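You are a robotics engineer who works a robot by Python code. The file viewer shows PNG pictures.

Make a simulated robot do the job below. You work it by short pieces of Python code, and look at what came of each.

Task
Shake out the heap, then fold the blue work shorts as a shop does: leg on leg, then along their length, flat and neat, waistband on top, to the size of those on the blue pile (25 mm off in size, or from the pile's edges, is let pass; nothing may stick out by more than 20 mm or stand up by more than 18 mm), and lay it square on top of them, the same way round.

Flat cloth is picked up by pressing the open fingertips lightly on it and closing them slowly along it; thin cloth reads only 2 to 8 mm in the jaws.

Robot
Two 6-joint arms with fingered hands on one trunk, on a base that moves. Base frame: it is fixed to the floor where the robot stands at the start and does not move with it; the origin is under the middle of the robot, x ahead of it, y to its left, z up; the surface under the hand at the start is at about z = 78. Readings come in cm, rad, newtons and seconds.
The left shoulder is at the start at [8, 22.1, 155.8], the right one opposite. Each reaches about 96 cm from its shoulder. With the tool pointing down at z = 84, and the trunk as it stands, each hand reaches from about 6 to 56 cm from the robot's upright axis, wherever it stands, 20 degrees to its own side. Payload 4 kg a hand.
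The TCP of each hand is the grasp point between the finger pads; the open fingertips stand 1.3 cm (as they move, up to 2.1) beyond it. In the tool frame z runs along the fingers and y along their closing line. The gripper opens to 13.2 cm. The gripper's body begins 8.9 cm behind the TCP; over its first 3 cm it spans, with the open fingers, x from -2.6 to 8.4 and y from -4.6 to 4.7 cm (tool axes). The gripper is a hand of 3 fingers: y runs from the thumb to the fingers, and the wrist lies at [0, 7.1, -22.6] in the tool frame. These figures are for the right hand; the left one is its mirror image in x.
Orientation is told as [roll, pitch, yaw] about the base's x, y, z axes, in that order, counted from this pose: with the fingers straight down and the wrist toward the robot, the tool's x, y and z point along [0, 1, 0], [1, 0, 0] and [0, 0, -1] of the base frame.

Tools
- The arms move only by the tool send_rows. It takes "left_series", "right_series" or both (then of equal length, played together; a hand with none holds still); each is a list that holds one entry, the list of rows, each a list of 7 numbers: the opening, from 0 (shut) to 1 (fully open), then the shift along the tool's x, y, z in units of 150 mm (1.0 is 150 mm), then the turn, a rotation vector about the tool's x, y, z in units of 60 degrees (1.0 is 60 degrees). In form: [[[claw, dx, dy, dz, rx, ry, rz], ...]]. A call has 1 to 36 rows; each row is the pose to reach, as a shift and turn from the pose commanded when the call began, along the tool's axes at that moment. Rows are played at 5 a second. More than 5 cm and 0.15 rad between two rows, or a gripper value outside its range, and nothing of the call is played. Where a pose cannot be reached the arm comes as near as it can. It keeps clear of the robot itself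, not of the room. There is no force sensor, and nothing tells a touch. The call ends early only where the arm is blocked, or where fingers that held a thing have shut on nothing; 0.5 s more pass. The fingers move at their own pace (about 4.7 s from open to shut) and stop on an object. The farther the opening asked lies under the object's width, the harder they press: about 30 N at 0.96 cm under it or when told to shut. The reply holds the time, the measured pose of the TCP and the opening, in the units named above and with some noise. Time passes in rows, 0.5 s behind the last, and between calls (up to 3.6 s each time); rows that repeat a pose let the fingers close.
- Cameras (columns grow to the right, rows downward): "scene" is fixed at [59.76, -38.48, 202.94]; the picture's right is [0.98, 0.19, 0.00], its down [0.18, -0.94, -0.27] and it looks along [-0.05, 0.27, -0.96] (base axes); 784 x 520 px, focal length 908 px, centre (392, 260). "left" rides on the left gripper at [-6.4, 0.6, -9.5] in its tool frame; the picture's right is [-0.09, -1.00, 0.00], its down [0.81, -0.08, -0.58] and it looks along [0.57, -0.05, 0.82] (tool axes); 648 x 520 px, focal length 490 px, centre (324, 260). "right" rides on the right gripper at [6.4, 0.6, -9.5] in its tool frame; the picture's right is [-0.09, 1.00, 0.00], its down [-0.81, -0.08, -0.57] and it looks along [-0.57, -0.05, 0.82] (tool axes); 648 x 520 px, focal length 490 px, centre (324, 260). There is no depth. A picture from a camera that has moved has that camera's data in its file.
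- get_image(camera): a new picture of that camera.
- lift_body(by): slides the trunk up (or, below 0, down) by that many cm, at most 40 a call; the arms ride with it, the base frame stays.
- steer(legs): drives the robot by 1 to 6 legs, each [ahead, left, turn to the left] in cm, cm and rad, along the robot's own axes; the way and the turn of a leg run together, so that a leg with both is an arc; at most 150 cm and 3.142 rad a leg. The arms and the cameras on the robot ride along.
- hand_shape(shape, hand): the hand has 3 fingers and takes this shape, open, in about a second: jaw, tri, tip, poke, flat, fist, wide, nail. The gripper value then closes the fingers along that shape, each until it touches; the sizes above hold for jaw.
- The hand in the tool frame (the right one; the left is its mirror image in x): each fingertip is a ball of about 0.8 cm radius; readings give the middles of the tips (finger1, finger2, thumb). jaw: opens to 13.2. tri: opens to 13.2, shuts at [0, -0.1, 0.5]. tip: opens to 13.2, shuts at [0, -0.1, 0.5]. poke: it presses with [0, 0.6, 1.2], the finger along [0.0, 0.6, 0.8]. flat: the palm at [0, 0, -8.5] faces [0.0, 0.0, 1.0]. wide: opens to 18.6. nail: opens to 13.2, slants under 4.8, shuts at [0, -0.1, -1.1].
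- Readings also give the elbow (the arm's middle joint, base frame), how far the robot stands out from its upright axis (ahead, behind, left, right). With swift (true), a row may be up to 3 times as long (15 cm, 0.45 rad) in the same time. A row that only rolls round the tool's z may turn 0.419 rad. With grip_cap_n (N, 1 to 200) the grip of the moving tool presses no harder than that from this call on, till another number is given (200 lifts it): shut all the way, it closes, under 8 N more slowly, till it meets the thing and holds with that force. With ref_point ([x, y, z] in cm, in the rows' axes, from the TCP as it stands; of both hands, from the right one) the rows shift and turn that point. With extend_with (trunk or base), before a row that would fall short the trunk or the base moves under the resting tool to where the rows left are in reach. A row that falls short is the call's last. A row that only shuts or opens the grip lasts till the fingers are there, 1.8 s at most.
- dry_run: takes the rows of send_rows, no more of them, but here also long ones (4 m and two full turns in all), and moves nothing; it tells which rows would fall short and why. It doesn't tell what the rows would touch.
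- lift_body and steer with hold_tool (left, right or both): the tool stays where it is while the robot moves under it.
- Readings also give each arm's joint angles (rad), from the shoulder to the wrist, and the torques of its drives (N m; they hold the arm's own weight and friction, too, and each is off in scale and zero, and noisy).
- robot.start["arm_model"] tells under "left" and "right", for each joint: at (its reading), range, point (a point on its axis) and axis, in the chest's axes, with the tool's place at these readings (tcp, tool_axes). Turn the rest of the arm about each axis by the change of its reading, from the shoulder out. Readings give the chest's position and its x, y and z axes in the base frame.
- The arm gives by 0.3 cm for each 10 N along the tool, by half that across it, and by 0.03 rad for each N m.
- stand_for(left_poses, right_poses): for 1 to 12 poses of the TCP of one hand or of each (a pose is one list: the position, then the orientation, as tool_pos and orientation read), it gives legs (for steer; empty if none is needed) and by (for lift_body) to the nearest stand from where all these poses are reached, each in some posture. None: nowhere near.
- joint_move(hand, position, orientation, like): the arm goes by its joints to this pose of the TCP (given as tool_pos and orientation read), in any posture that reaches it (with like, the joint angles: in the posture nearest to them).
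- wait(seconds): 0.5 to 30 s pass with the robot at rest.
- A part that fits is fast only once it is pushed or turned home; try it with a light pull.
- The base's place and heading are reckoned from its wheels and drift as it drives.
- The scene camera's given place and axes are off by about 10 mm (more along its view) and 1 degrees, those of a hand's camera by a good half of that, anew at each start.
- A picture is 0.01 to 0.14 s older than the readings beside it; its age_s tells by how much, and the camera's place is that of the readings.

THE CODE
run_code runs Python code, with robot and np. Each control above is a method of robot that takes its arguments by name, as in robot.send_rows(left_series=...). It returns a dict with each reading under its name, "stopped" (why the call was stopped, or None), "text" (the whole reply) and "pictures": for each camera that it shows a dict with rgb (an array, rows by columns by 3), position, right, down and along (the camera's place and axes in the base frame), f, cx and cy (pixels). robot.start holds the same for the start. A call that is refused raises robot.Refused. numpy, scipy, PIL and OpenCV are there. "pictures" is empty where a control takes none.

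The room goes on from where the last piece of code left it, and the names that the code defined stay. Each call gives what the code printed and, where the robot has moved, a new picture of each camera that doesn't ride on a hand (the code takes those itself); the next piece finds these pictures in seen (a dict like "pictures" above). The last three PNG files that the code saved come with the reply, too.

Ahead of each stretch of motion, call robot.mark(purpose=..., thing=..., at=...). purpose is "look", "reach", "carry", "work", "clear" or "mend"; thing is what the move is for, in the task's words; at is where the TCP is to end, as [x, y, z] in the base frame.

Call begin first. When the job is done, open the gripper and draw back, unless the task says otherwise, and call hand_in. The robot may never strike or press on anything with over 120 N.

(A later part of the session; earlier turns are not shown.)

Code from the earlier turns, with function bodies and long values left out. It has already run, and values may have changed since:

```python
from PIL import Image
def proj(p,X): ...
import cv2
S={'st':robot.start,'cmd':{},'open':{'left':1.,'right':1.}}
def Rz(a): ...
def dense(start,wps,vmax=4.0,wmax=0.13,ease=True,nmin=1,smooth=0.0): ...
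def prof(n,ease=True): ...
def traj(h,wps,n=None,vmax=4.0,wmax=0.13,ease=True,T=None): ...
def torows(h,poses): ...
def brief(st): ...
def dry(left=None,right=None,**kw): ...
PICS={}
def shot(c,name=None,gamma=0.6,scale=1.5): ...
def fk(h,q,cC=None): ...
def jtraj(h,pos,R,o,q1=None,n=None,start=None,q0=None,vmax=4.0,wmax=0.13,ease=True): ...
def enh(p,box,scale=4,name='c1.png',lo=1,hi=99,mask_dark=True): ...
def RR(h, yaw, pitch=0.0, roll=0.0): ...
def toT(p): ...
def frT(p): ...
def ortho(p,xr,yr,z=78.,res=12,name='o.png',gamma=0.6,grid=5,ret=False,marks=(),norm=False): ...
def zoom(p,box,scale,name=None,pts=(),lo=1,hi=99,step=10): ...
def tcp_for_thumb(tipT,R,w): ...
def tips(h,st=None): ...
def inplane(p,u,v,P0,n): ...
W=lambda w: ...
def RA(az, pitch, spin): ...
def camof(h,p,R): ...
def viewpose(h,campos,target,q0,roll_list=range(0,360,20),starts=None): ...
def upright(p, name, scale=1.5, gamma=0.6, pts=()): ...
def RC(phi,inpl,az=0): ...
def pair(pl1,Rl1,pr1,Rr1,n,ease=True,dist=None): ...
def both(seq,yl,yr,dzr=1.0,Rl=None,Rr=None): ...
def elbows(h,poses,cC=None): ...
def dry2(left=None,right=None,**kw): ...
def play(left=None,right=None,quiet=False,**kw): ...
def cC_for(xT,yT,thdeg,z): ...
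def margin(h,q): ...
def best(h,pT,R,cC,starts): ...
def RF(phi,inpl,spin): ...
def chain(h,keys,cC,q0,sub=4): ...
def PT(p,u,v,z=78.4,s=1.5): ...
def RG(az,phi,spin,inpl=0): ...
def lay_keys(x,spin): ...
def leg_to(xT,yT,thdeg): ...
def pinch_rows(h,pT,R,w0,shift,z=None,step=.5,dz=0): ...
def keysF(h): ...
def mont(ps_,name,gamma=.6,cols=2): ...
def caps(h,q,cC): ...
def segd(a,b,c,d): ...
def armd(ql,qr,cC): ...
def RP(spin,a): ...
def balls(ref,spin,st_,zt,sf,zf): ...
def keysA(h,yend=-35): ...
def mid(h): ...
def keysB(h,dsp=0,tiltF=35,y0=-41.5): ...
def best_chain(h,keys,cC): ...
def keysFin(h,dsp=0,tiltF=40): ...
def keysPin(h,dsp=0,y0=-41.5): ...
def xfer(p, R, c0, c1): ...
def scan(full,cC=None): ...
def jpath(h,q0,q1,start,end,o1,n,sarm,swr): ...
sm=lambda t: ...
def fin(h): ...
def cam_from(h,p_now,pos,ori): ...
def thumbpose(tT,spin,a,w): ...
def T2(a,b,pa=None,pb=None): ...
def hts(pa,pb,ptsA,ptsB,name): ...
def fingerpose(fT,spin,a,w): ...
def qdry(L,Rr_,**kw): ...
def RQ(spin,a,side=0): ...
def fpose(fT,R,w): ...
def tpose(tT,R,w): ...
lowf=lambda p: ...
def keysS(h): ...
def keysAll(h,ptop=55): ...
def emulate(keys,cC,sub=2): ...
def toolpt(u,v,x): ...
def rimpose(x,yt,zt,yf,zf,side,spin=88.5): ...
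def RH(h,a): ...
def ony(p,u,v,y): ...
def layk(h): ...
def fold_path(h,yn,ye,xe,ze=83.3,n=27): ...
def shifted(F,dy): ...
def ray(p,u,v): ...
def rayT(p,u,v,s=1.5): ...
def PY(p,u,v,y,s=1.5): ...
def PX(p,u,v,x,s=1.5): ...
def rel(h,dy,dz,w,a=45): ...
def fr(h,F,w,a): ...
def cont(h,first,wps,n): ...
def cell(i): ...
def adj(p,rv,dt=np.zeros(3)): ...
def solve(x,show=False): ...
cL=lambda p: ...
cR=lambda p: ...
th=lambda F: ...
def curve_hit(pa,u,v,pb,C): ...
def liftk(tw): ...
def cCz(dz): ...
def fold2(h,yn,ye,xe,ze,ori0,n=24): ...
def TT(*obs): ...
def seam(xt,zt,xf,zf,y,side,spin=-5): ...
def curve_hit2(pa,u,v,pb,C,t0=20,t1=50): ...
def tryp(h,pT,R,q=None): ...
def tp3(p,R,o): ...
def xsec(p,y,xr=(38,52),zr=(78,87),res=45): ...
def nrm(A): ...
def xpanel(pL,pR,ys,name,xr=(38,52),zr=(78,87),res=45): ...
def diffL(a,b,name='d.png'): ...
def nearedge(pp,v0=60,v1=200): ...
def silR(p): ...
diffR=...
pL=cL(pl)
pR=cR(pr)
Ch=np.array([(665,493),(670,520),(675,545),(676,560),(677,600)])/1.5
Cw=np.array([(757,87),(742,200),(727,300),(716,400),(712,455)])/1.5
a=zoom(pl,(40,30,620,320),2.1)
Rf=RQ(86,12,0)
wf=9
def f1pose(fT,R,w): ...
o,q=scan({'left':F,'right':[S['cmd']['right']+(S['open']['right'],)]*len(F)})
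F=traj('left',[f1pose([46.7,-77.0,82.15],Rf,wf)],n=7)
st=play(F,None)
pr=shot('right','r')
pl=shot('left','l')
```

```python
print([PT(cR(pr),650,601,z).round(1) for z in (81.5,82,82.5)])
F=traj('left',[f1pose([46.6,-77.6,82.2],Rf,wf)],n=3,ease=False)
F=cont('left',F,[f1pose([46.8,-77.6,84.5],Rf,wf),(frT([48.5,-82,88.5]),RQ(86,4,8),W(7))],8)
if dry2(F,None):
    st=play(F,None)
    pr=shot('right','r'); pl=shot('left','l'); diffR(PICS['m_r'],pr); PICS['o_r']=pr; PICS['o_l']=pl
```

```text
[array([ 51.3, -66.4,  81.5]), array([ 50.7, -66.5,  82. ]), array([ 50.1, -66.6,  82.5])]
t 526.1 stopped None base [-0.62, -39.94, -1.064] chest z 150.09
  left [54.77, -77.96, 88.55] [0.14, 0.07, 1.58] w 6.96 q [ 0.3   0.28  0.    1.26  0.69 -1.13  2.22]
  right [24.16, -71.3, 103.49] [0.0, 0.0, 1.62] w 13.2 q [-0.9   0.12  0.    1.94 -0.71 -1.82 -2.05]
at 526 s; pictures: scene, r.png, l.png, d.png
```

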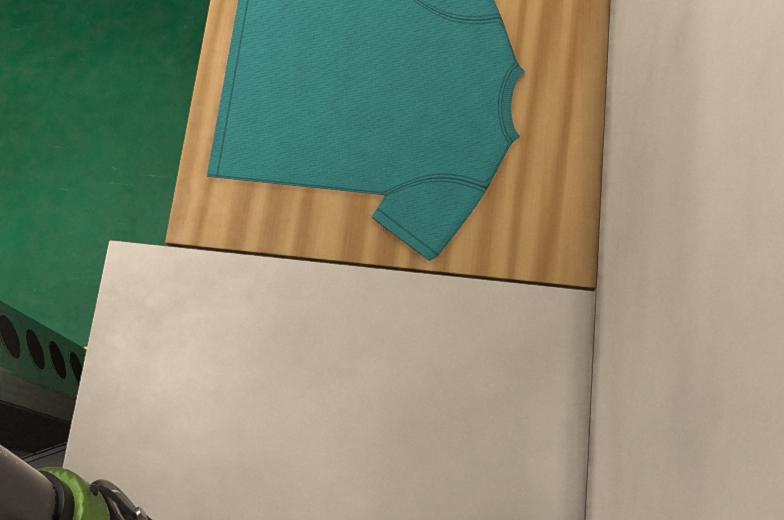

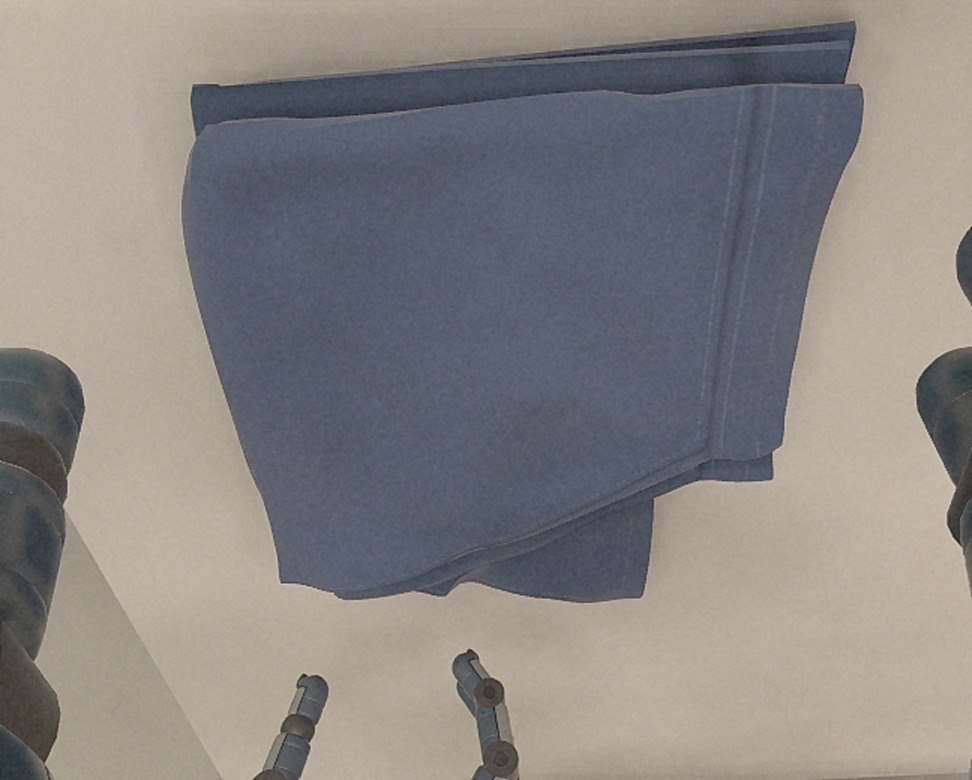

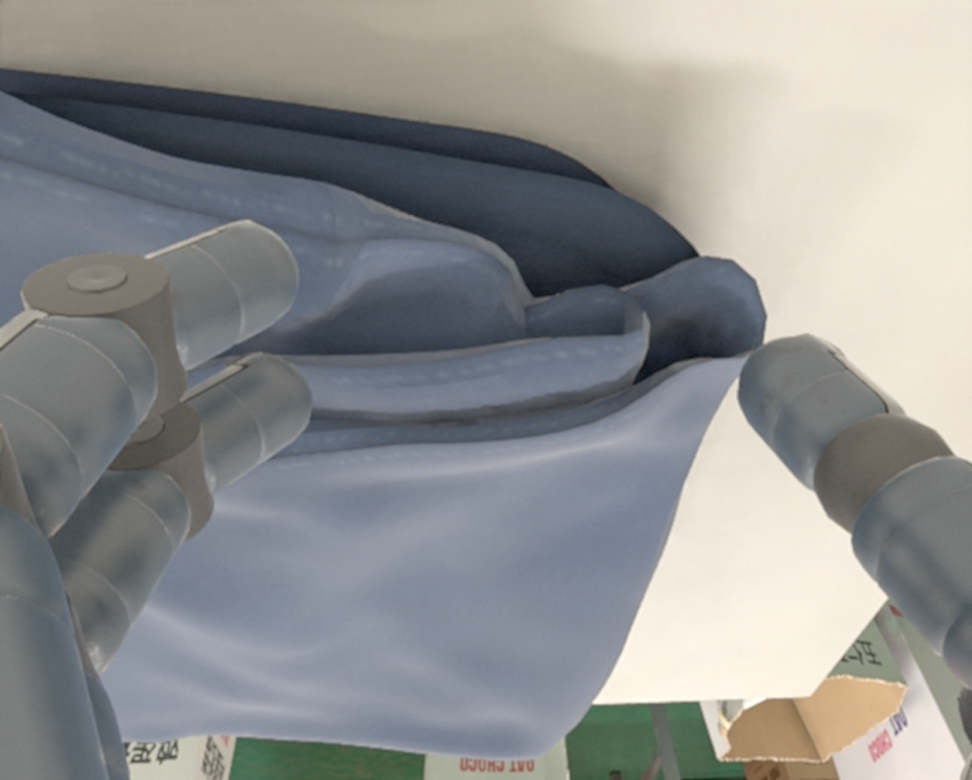

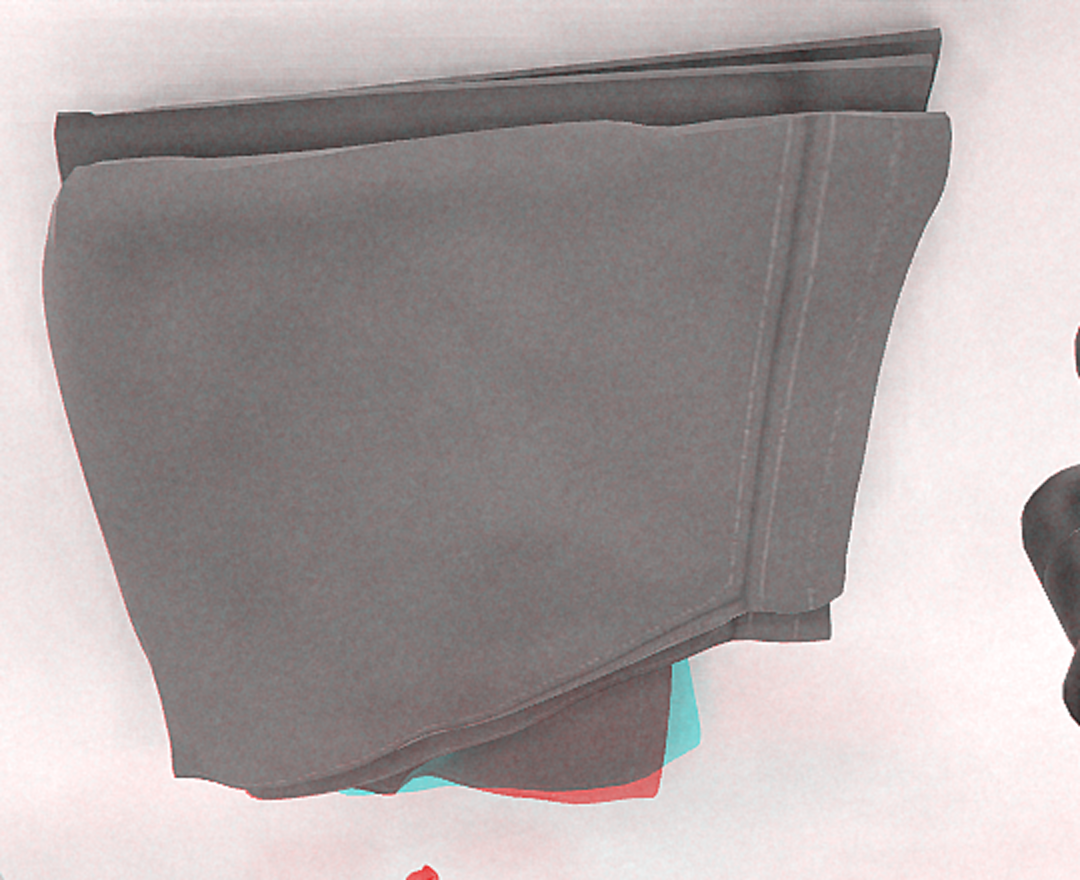

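```python
pL=cL(pl); pR=cR(pr)
print(toT(np.array(pL['position'])))
xpanel(pL,pR,(-71,-74,-79,-83),'x.png')
print([PT(pR,643,597,z).round(1) for z in (81.5,82,82.5)])
print([PT(pL,0,v,z).round(1) for v in (92,160) for z in (81,82)])
zoom(pr,(180,310,470,410),4.2,'z.png')
```

```text
[ 56.26 -80.95  97.08]
[array([ 50.9, -66.9,  81.5]), array([ 50.3, -67. ,  82. ]), array([ 49.7, -67.1,  82.5])]
[array([ 49.9, -71.4,  81. ]), array([ 50.3, -72. ,  82. ]), array([ 48.3, -70.7,  81. ]), array([ 48.8, -71.4,  82. ])]
at 526 s; pictures: x.png, z.png
```

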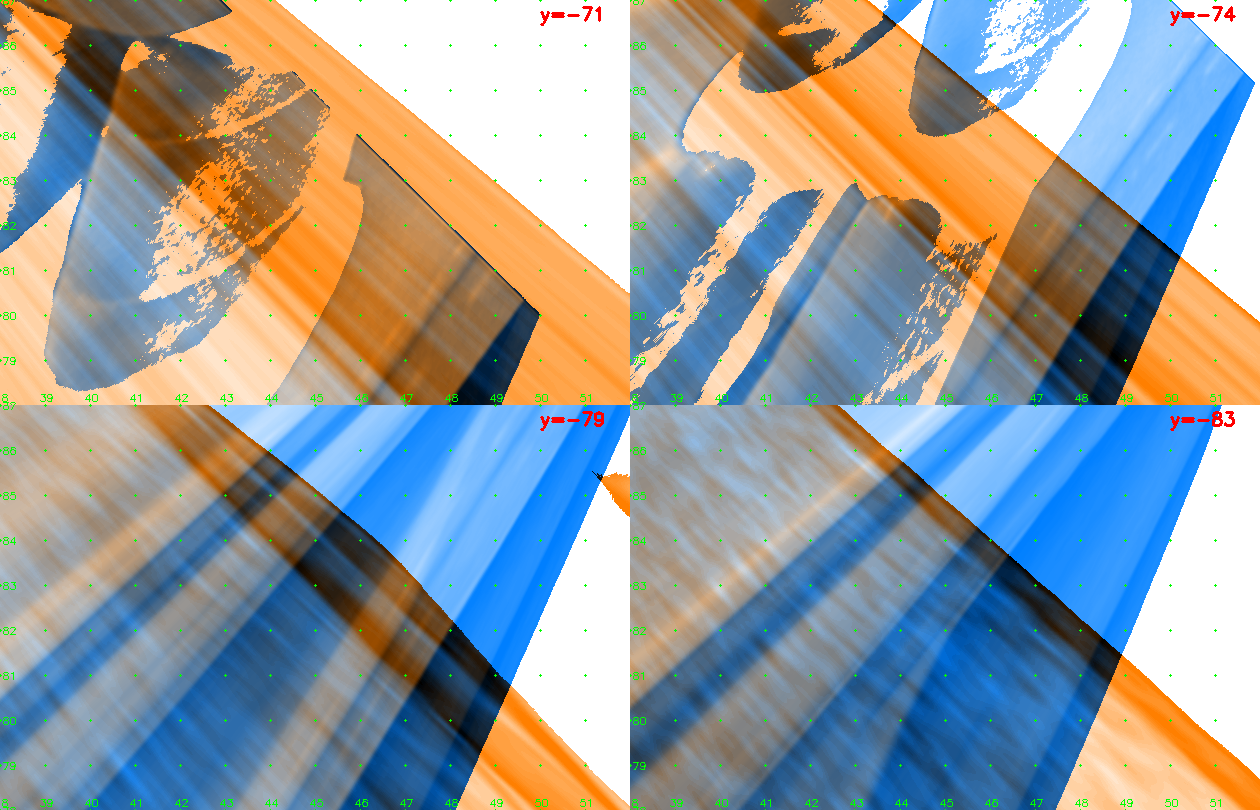

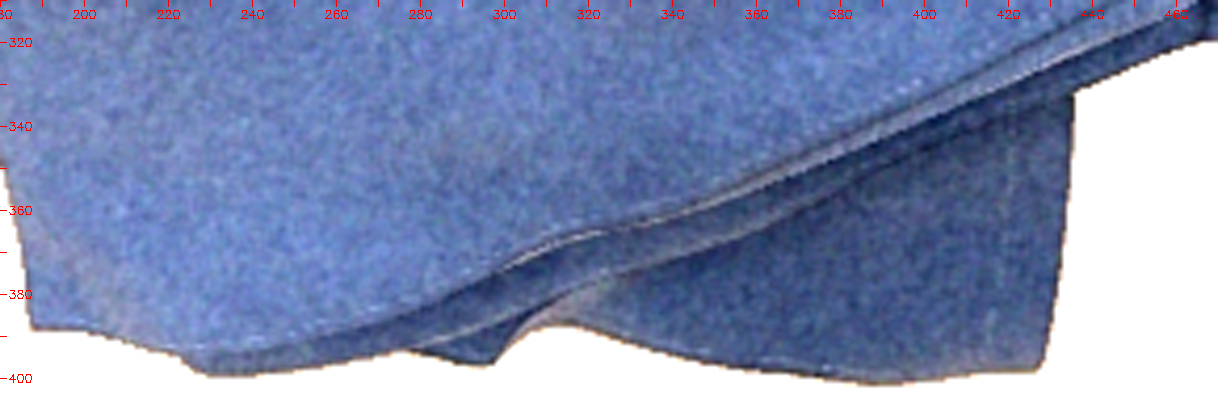

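```python
F=traj('left',[f1pose([48.1,-72.6,84.3],Rf,8),f1pose([48.0,-72.4,82.15],Rf,8)],n=8,T=[3,3])
F=cont('left',F,[f1pose([47.3,-73.5,82.12],Rf,8)],5)
F=cont('left',F,[f1pose([47.3,-73.6,84.5],Rf,7.5),(frT([46.5,-81,88]),RQ(86,3,5),W(4))],9)
print([tp3(*f)[0] for f in F[::2]])
if dry2(F,None):
    robot.mark(purpose='mend',thing='blue work shorts (draw the leg corner back onto the pile)',at=list(map(float,F[12][0])))
    st=play(F,None)
    pr=shot('right','r'); pl=shot('left','l'); diffR(PICS['o_r'],pr); PICS['p_r']=pr; PICS['p_l']=pl
```

```text
[[47.6, -77.0, 87.4], [47.9, -74.2, 85.4], [48.1, -72.5, 83.6], [48.0, -72.4, 82.4], [47.9, -72.5, 82.1], [47.5, -73.1, 82.1], [47.3, -73.5, 82.1], [47.3, -73.6, 83.4], [46.9, -74.5, 85.1], [46.2, -76.2, 86.3], [45.6, -77.8, 87.3]]
t 531.0 stopped None base [-0.62, -39.94, -1.064] chest z 150.09
  left [52.64, -77.09, 87.98] [0.087, 0.051, 1.579] w 3.98 q [ 0.26  0.21  0.    1.36  0.62 -1.1   2.25]
  right [24.14, -71.29, 103.5] [0.0, 0.0, 1.62] w 13.2 q [-0.9   0.12  0.    1.94 -0.71 -1.82 -2.05]
at 531 s; pictures: scene, r.png, l.png, d.png
```

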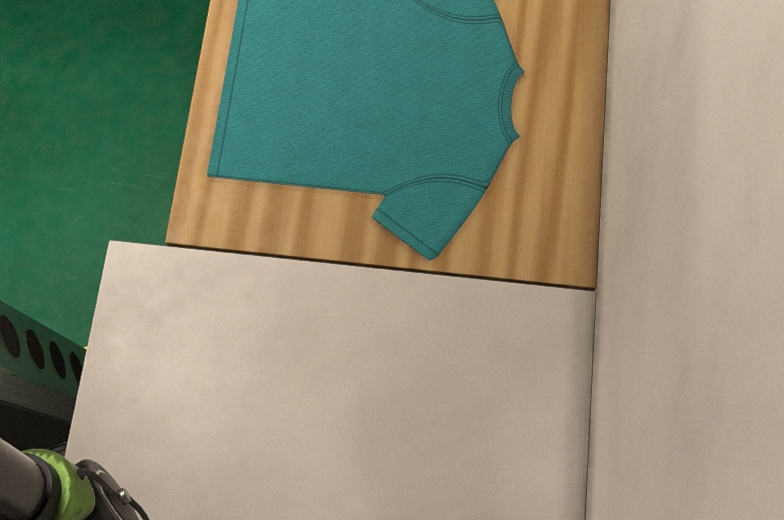

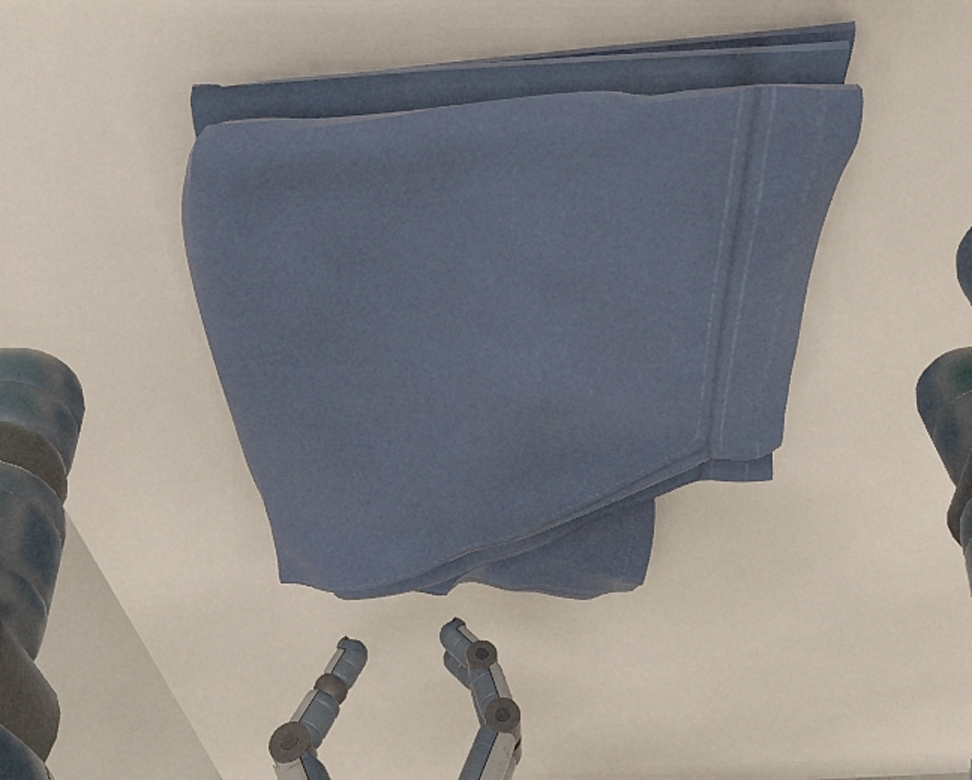

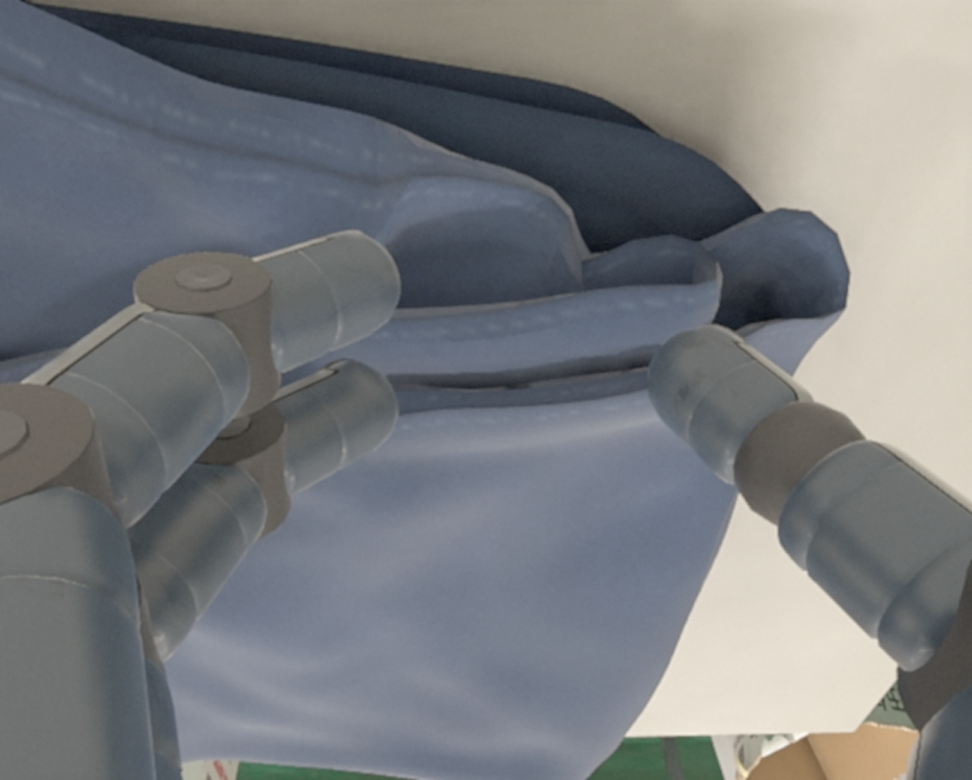

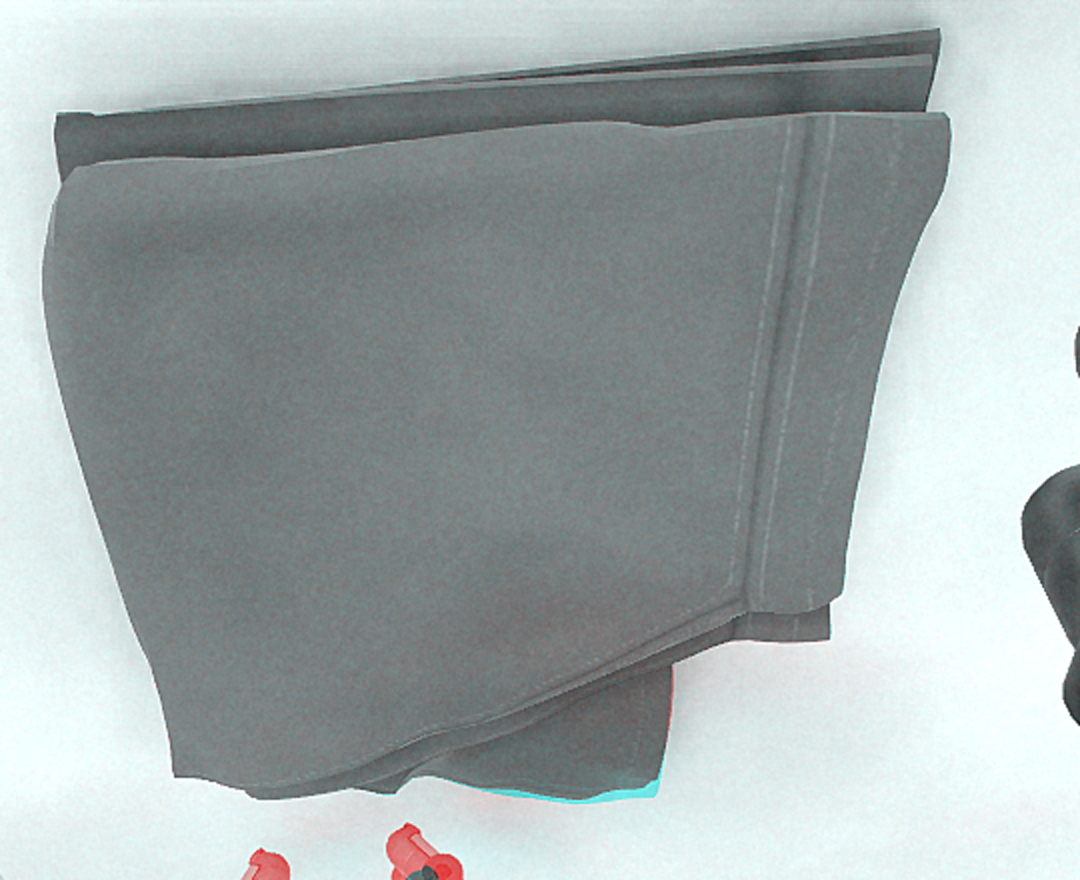

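```python
Rs=RQ(86,0,0)
F=traj('left',[(frT([43.9,-83.0,86.6]),Rs,W(2.2)),(frT([43.9,-83.1,83.6]),Rs,W(2.2))],n=9,T=[3,4])
F=cont('left',F,[(frT([43.9,-83.6,83.55]),Rs,W(2.2))],3)
n1=len(F)
F=cont('left',F,[(frT([44.0,-83.6,87]),Rs,W(2.6)),(frT([53,-76,92]),RQ(88,0,18),1.0)],20)
print(tp3(*F[n1-1]))
o,q=scan({'left':F,'right':[S['cmd']['right']+(S['open']['right'],)]*len(F)}); print(o.max(0),o.min(0))
if dry2(F,None) and o[:,0].min()>5:
    robot.mark(purpose='work',thing='blue work shorts (pat the fold flat)',at=list(map(float,F[n1-1][0])))
    st=play(F[:n1],None); print(tips('left').round(2))
    PICS['q_l']=shot('left','q')
    robot.mark(purpose='clear',thing='blue work shorts',at=list(map(float,F[-1][0])))
    st=play(F[n1:],None)
    pr=shot('right','r'); pl=shot('left','l'); PICS['r_r']=pr; PICS['r_l']=pl
```

```text
[[42.8, -81.6, 83.0], [45.2, -81.8, 83.0], [43.8, -85.6, 83.1]]
[12.06  0.    0.03 92.  ] [10.    0.    0.   83.55]
t 533.9 stopped None base [-0.62, -39.94, -1.064] chest z 150.09
  left [50.28, -79.89, 83.75] [0.0, -0.003, 1.576] w 2.26 q [ 0.13  0.24  0.    1.2   0.5  -0.92  2.3 ]
  right [24.11, -71.28, 103.5] [0.0, 0.0, 1.62] w 13.2 q [-0.9   0.12  0.    1.94 -0.7  -1.82 -2.05]
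[[ 45.2  -81.74  83.25]
 [ 42.8  -81.44  83.15]
 [ 43.82 -85.61  83.33]]
t 538.3 stopped None base [-0.62, -39.94, -1.064] chest z 150.09
  left [58.82, -71.66, 91.98] [0.312, 0.002, 1.613] w 13.06 q [ 0.48  0.36  0.    1.24  0.73 -1.41  2.26]
  right [24.16, -71.31, 103.49] [0.0, 0.0, 1.62] w 13.2 q [-0.9   0.12  0.    1.95 -0.7  -1.82 -2.05]
at 538 s; pictures: scene, q.png, r.png, l.png
```

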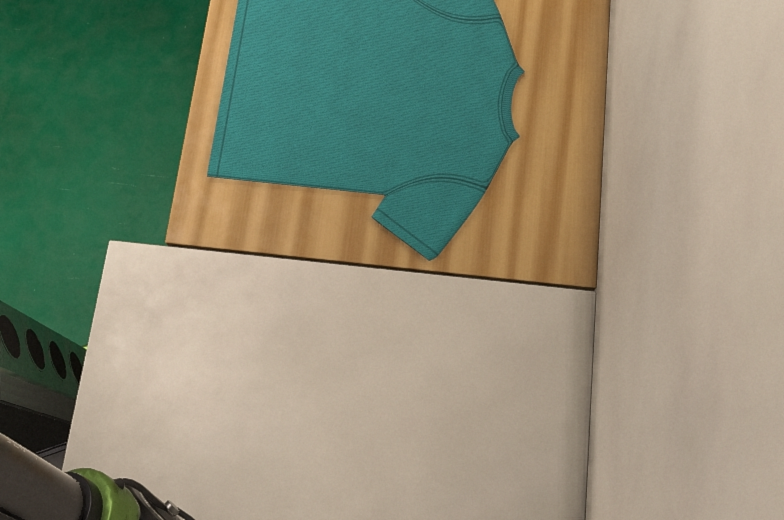

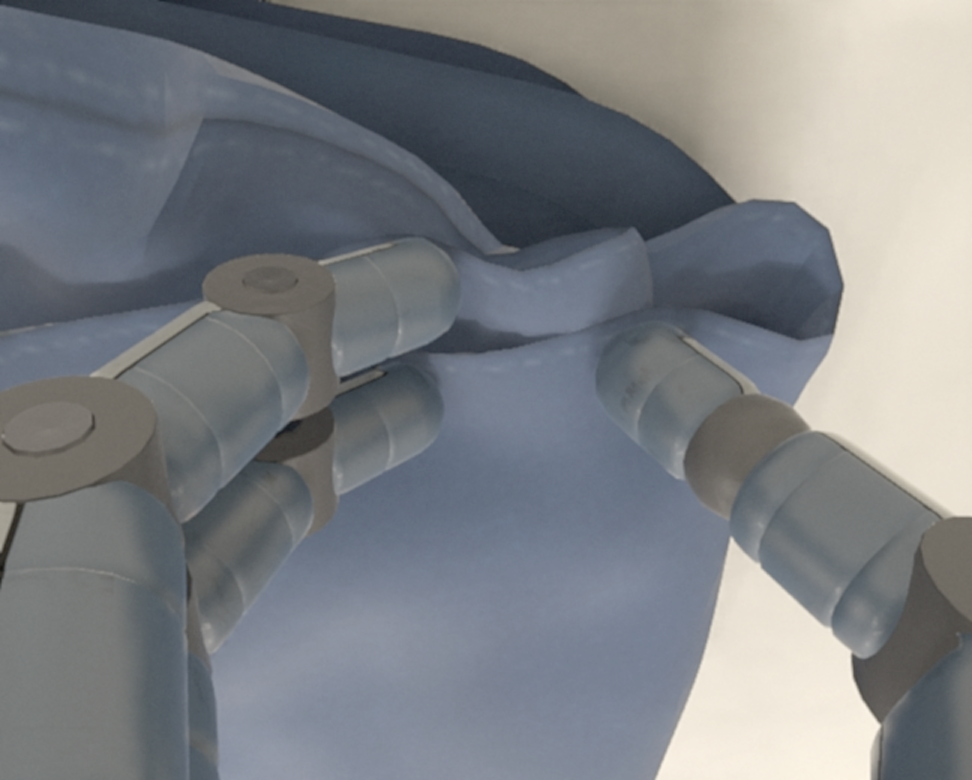

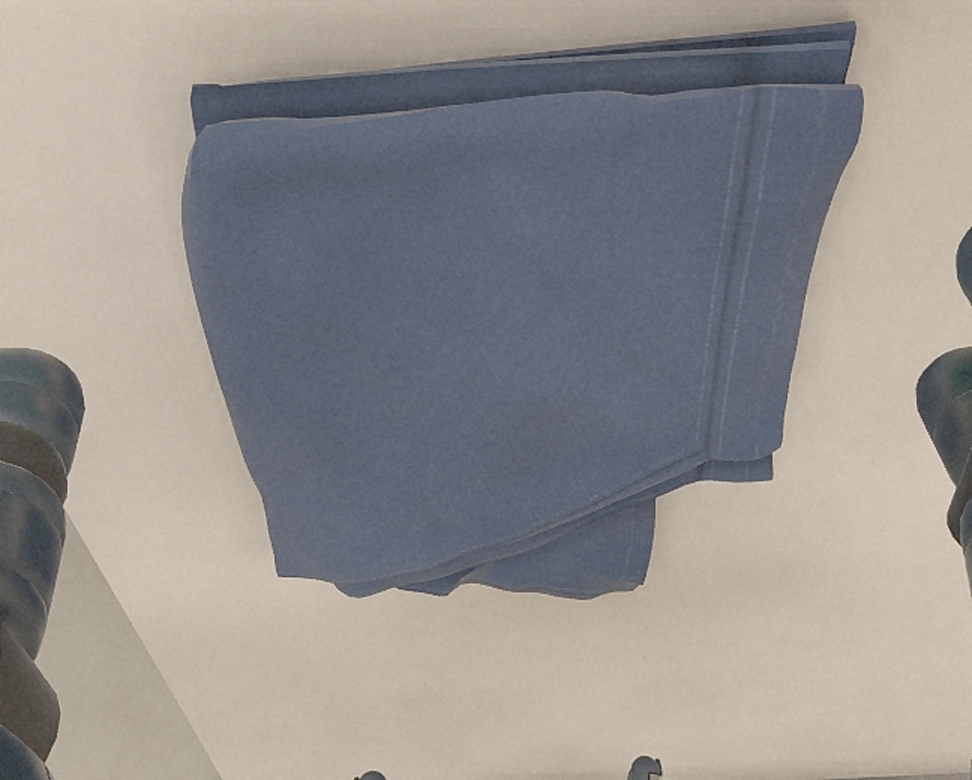

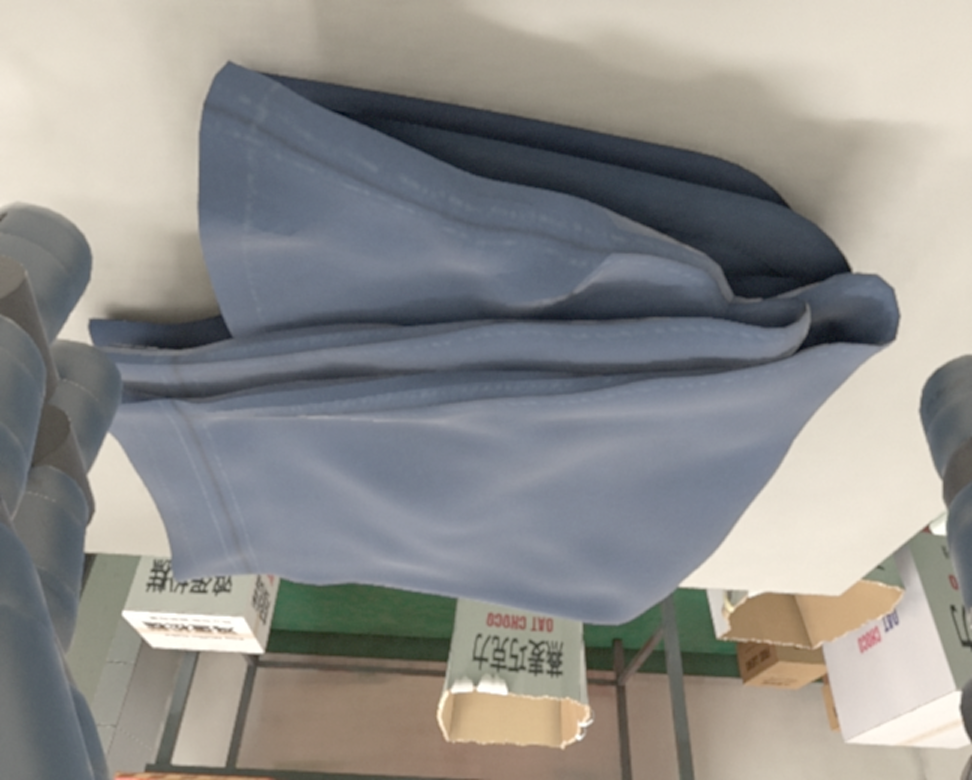

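```python
pL=cL(pl); pR=cR(pr)
zoom(pr,(170,300,470,410),4,'z.png')
C=np.array([(272,545),(277,577),(300,577),(330,582),(360,584),(400,574),(440,561),(480,548),(520,534),(560,517),(600,499),(650,472),(700,450),(712,457),(750,456),(783,447)])/1.5
for u,v in [(899,315),(892,341),(855,343),(820,344),(770,366),(720,376),(650,385),(560,393),(470,398),(400,408),(300,416),(230,413)]:
    print('outer',(u,v),curve_hit2(pL,u/1.5,v/1.5,pR,C,12,45))
C2=np.array([(333,584),(340,593),(358,598),(380,591),(410,583),(450,573),(500,558),(560,535)])/1.5
for u,v in [(808,320),(790,332),(750,328),(700,320),(600,322),(500,322)]:
    print('inner',(u,v),curve_hit2(pL,u/1.5,v/1.5,pR,C2,12,45))
Ch=np.array([(655,498),(653,540),(648,565),(643,585),(635,590),(610,591),(590,600)])/1.5
for u,v in [(230,335),(212,290),(200,230),(200,150),(205,100),(228,62)]:
    print('hem',(u,v),curve_hit2(pL,u/1.5,v/1.5,pR,Ch,12,45),[PT(pL,u,v,z).round(1).tolist()[:2] for z in (80.5,81.5)])
xpanel(pL,pR,(-69,-76,-80,-84),'x.png')
ortho(pR,(14,54),(-94,-52),z=83,res=20,name='o.png')
```

```text
outer (899, 315) (0.1, array([ 45.4, -88.7,  82.6]))
outer (892, 341) (0.1, array([ 44.2, -89. ,  82.6]))
outer (855, 343) (0.3, array([ 44.7, -87.4,  83.3]))
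outer (820, 344) (0.2, array([ 44.8, -86.1,  83.6]))
outer (770, 366) (0.1, array([ 44.4, -84.5,  84.2]))
outer (720, 376) (0.4, array([ 44.1, -83. ,  84.6]))
outer (650, 385) (0.2, array([ 43.5, -80.9,  84.6]))
outer (560, 393) (0.2, array([ 42.7, -78.1,  84.5]))
outer (470, 398) (0.4, array([ 41.8, -75.1,  84.4]))
outer (400, 408) (0.2, array([ 40.9, -72.7,  84.3]))
outer (300, 416) (0.3, array([ 39.4, -68.9,  83.9]))
outer (230, 413) (0.4, array([ 38.3, -65.9,  83.2]))
inner (808, 320) (0.1, array([ 45.9, -85.3,  83.6]))
inner (790, 332) (0.2, array([ 45.8, -84.7,  84. ]))
inner (750, 328) (0.3, array([ 45.8, -83.5,  84. ]))
inner (700, 320) (0.1, array([ 45.7, -82. ,  83.7]))
inner (600, 322) (0.2, array([ 45.2, -79.1,  83.5]))
inner (500, 322) (0.4, array([ 44.6, -76. ,  83.3]))
hem (230, 335) (0.0, array([ 41.7, -66.4,  82.2])) [[39.7, -65.5], [40.9, -66.0]]
hem (212, 290) (0.1, array([ 46.4, -67.5,  84.4])) [[42.2, -65.4], [43.3, -66.0]]
hem (200, 230) (0.4, array([ 47. , -66.8,  82.5])) [[45.1, -65.8], [46.0, -66.3]]
hem (200, 150) (0.1, array([ 49.4, -67.3,  82. ])) [[48.3, -66.6], [49.0, -67.1]]
hem (205, 100) (0.2, array([ 50.5, -67.5,  81.2])) [[50.0, -67.2], [50.6, -67.6]]
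hem (228, 62) (0.2, array([ 51.2, -68.1,  80.6])) [[51.2, -68.1], [51.8, -68.5]]
at 538 s; pictures: z.png, x.png, o.png
```

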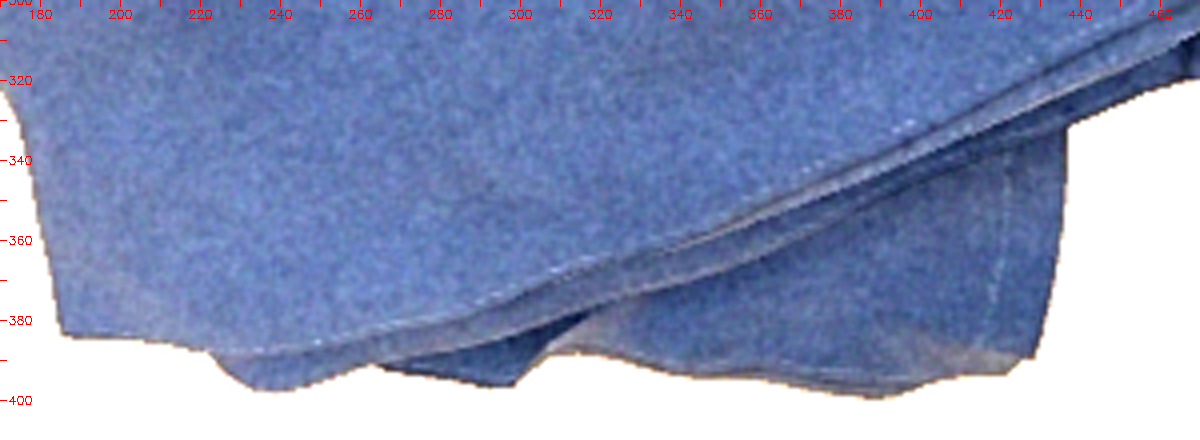

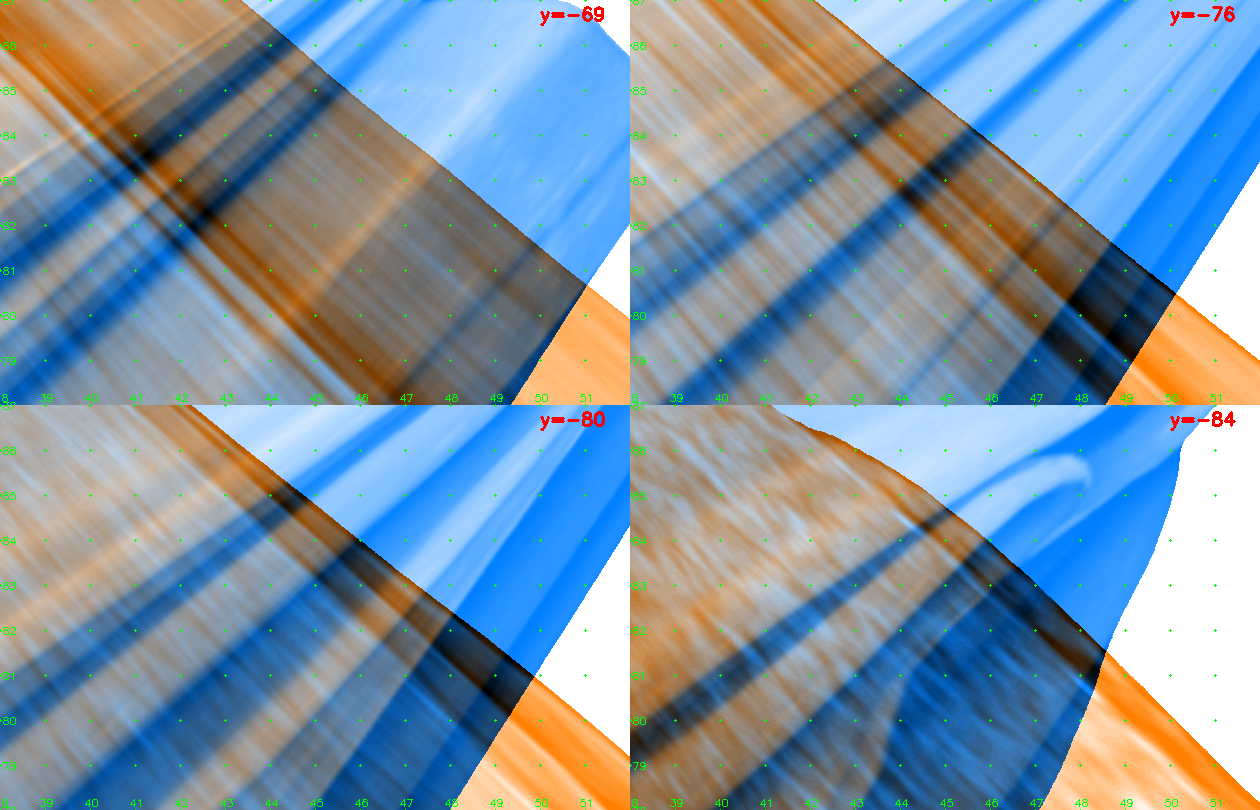

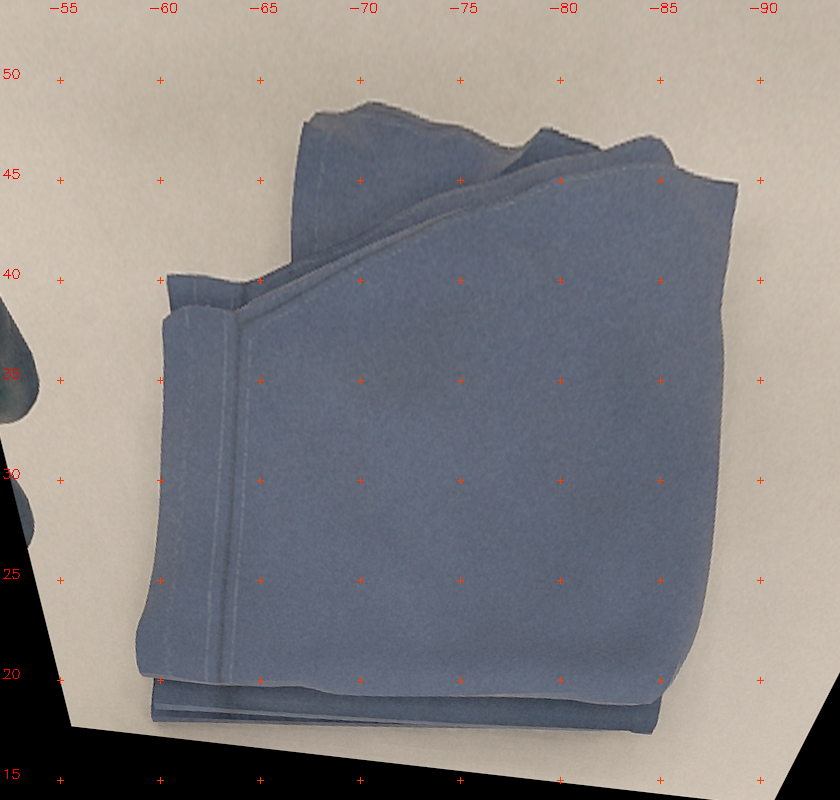

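```python
def edge_y(p,x,z,y0=-84,y1=-93):
    ys=np.arange(y0,y1,-.02); P=np.array([frT([x,y,z]) for y in ys]); uv=proj(p,P).astype(np.float32)
    g=cv2.GaussianBlur(p['rgb'].astype(np.float32),(0,0),.6)[...,0]
    s=cv2.remap(g,uv[None,:,0]-.5,uv[None,:,1]-.5,cv2.INTER_LINEAR)[0]
    d=np.convolve(np.diff(s),np.ones(9)/9,'same'); return ys[np.argmax(d)]
for x in (23,26,29,32,35,38,41,43):
    a=[edge_y(pL,x,z) for z in (82,85)]; b=[edge_y(pR,x,z) for z in (82,85)]
    t=(a[0]-b[0])/((a[0]-b[0])-(a[1]-b[1])); print(x,np.round(a,2),np.round(b,2),'tangent z',round(82+3*t,2),'y',round(a[0]+t*(a[1]-a[0]),2))
a=zoom(pl,(60,180,620,430),2.2); Image.fromarray(a[::-1,::-1]).save('z.png')
```

```text
23 [-88.04 -89.06] [-87.38 -86.18] tangent z 81.11 y -87.74
26 [-88.52 -87.94] [-87.94 -86.6 ] tangent z 79.71 y -88.96
29 [-88.62 -85.7 ] [-88.28 -86.86] tangent z 82.68 y -87.96
32 [-88.66 -86.2 ] [-88.44 -87.  ] tangent z 82.65 y -88.13
35 [-88.76 -86.32] [-88.66 -87.1 ] tangent z 82.34 y -88.48
38 [-88.58 -86.38] [-88.66 -87.12] tangent z 81.64 y -88.85
41 [-88.9  -86.32] [-88.76 -87.56] tangent z 82.3 y -88.64
43 [-89.42 -86.32] [-89.06 -86.14] tangent z 88.0 y -83.22
at 538 s; pictures: z.png
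```

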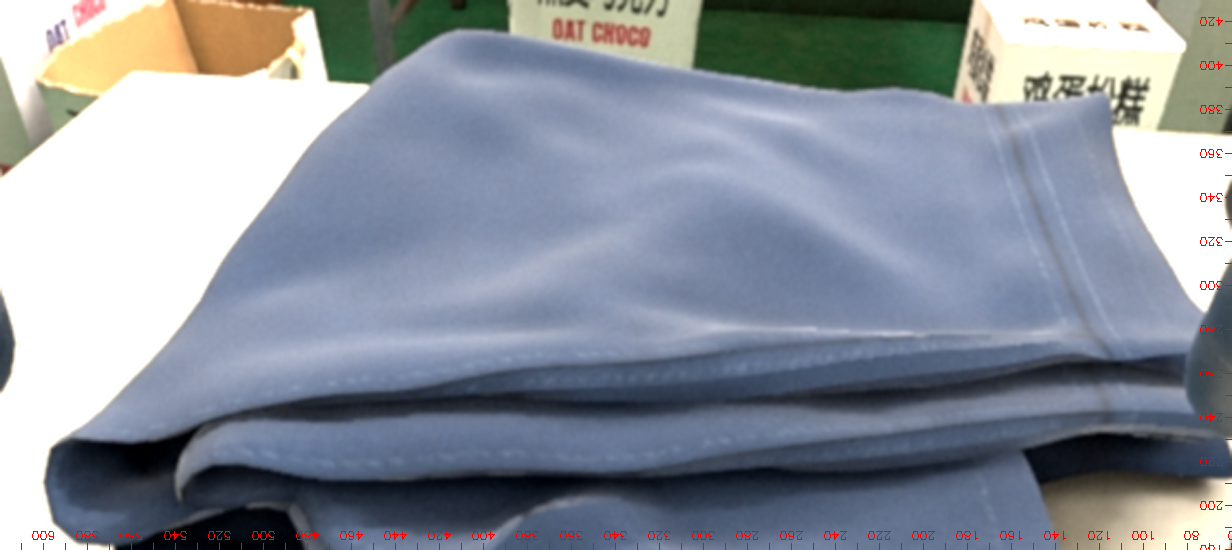

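```python
F=traj('left',[(frT([50,-68,98]),RQ(88,0,10),1.0),(frT([45,-57,101]),RQ(88,8,0),1.0)],n=10)
G=traj('right',[(frT([9,-71,104]),RQ(88.5,0,-14),1.0)],n=10)
o,q=scan({'left':F,'right':G}); print(o.max(0),o.min(0),q['left'].round(2),q['right'].round(2))
if dry2(F,G) and o[:,0].min()>6:
    robot.mark(purpose='clear',thing='blue work shorts on the pile',at=list(map(float,F[-1][0])))
    st=play(F,G)
    pr=shot('right','r'); pl=shot('left','l'); PICS['s_r']=pr; PICS['s_l']=pl
```

```text
[ 19.     0.     0.05 101.  ] [12.56  0.    0.01 92.63] [ 0.79 -0.25  0.    2.21  0.78 -1.61  2.07] [-0.83 -0.27  0.    2.34 -0.6  -1.61 -1.93]
t 541.3 stopped None base [-0.62, -39.94, -1.064] chest z 150.09
  left [49.24, -53.34, 101.02] [0.002, 0.141, 1.613] w 13.06 q [ 0.8  -0.26  0.    2.22  0.79 -1.62  2.06]
  right [14.45, -70.07, 104.05] [-0.246, 0.003, 1.62] w 13.2 q [-0.84 -0.28  0.    2.35 -0.61 -1.61 -1.92]
at 541 s; pictures: scene, r.png, l.png
```

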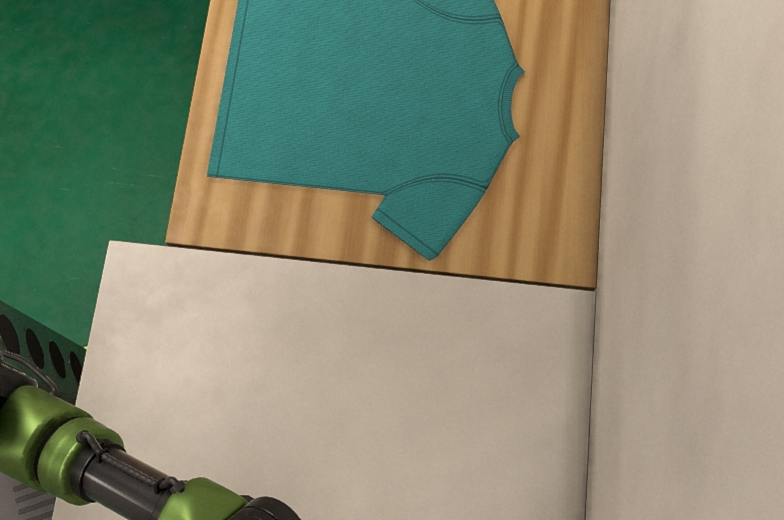

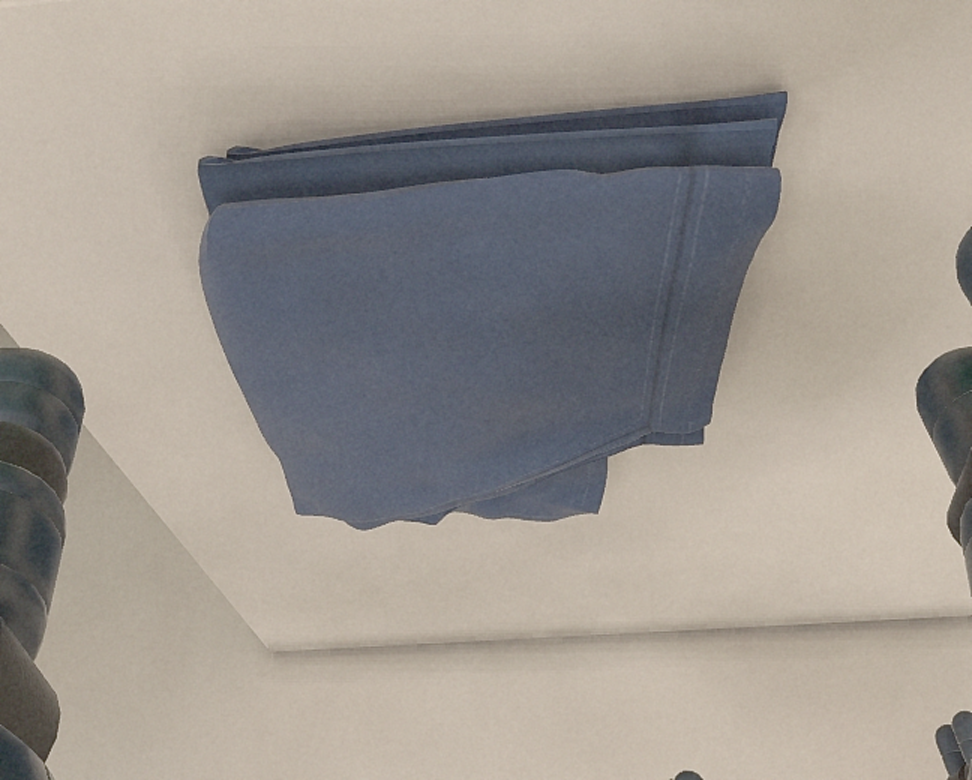

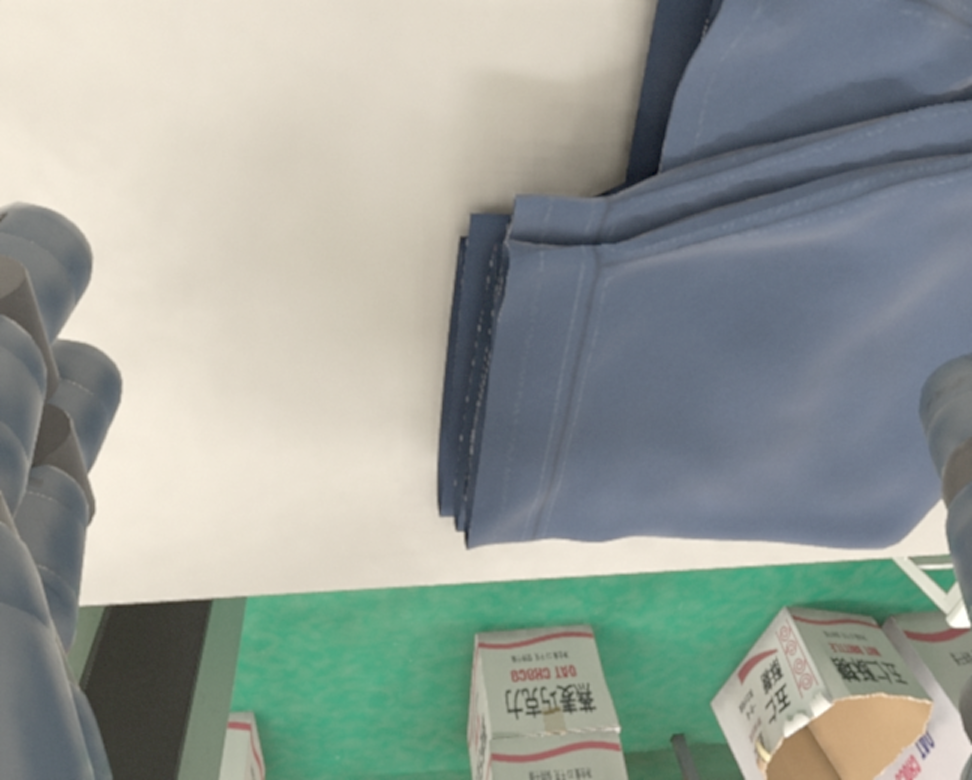

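```python
r1=PICS['r_r']; l1=PICS['r_l']; r2=PICS['s_r']; l2=PICS['s_l']
k=1/1.5
print('rim near',TT(('R',r1,861*k,86*k),('R',r2,779*k,169*k),('L',l2,469*k,547*k)))
print('rim far inner',TT(('R',r1,773*k,479*k),('R',r2,704*k,444*k),('L',l2,516*k,195*k)))
print('pile top near rim',TT(('R',r1,853*k,42*k),('R',r2,779*k,119*k),('L',l2,456*k,530*k)))
print('pile far rim',[PT(cL(l2),470,213,z).round(1) for z in (80,80.6)],[PT(cL(l2),460,238,z).round(1) for z in (78.7,79.3)])
print('far nose',TT(('R',r1,277*k,577*k),('R',r2,297*k,514*k)))
print('inner far nose',TT(('R',r1,358*k,598*k),('R',r2,365*k,530*k)))
C=np.array([(330,582),(360,584),(400,574),(440,561),(480,548),(520,534),(560,517),(600,499),(650,472),(700,450)])/1.5
for u,v in [(965,160),(900,172),(850,188),(780,210),(700,238),(640,254)]:
    print((u,v),curve_hit2(cL(l2),u*k,v*k,cR(r1),C,15,50))
```

```text
rim near (array([ 20.4, -59. ,  82.6]), array([-4., -0., -1.,  1., -3.,  1.]))
rim far inner (array([ 40.7, -60.1,  82.5]), array([-1.,  0., -0., -0., -2.,  1.]))
pile top near rim (array([ 19.2, -58.6,  80.2]), array([-3.,  1., -1.,  1., -2.,  1.]))
pile far rim [array([ 38.9, -58.7,  80. ]), array([ 39.2, -58.7,  80.6])] [array([ 37.2, -58.5,  78.7]), array([ 37.5, -58.4,  79.3])]
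far nose (array([ 45. , -89. ,  82.8]), array([ 1., -0., -0.,  0.]))
inner far nose (array([ 46.4, -84.2,  83.8]), array([ 1., -0., -0.,  0.]))
(965, 160) (0.4, array([ 43. , -77.8,  84.1]))
(900, 172) (0.4, array([ 42.4, -75.4,  83.9]))
(850, 188) (0.2, array([ 41.7, -73.5,  83.9]))
(780, 210) (0.2, array([ 40.7, -70.9,  83.7]))
(700, 238) (0.5, array([ 39.3, -67.9,  83.4]))
(640, 254) (0.5, array([ 38.4, -65.6,  83. ]))
at 541 s; pictures: none, as the robot has not moved
```

Request:
hand_in()

```text
Handed in.
```

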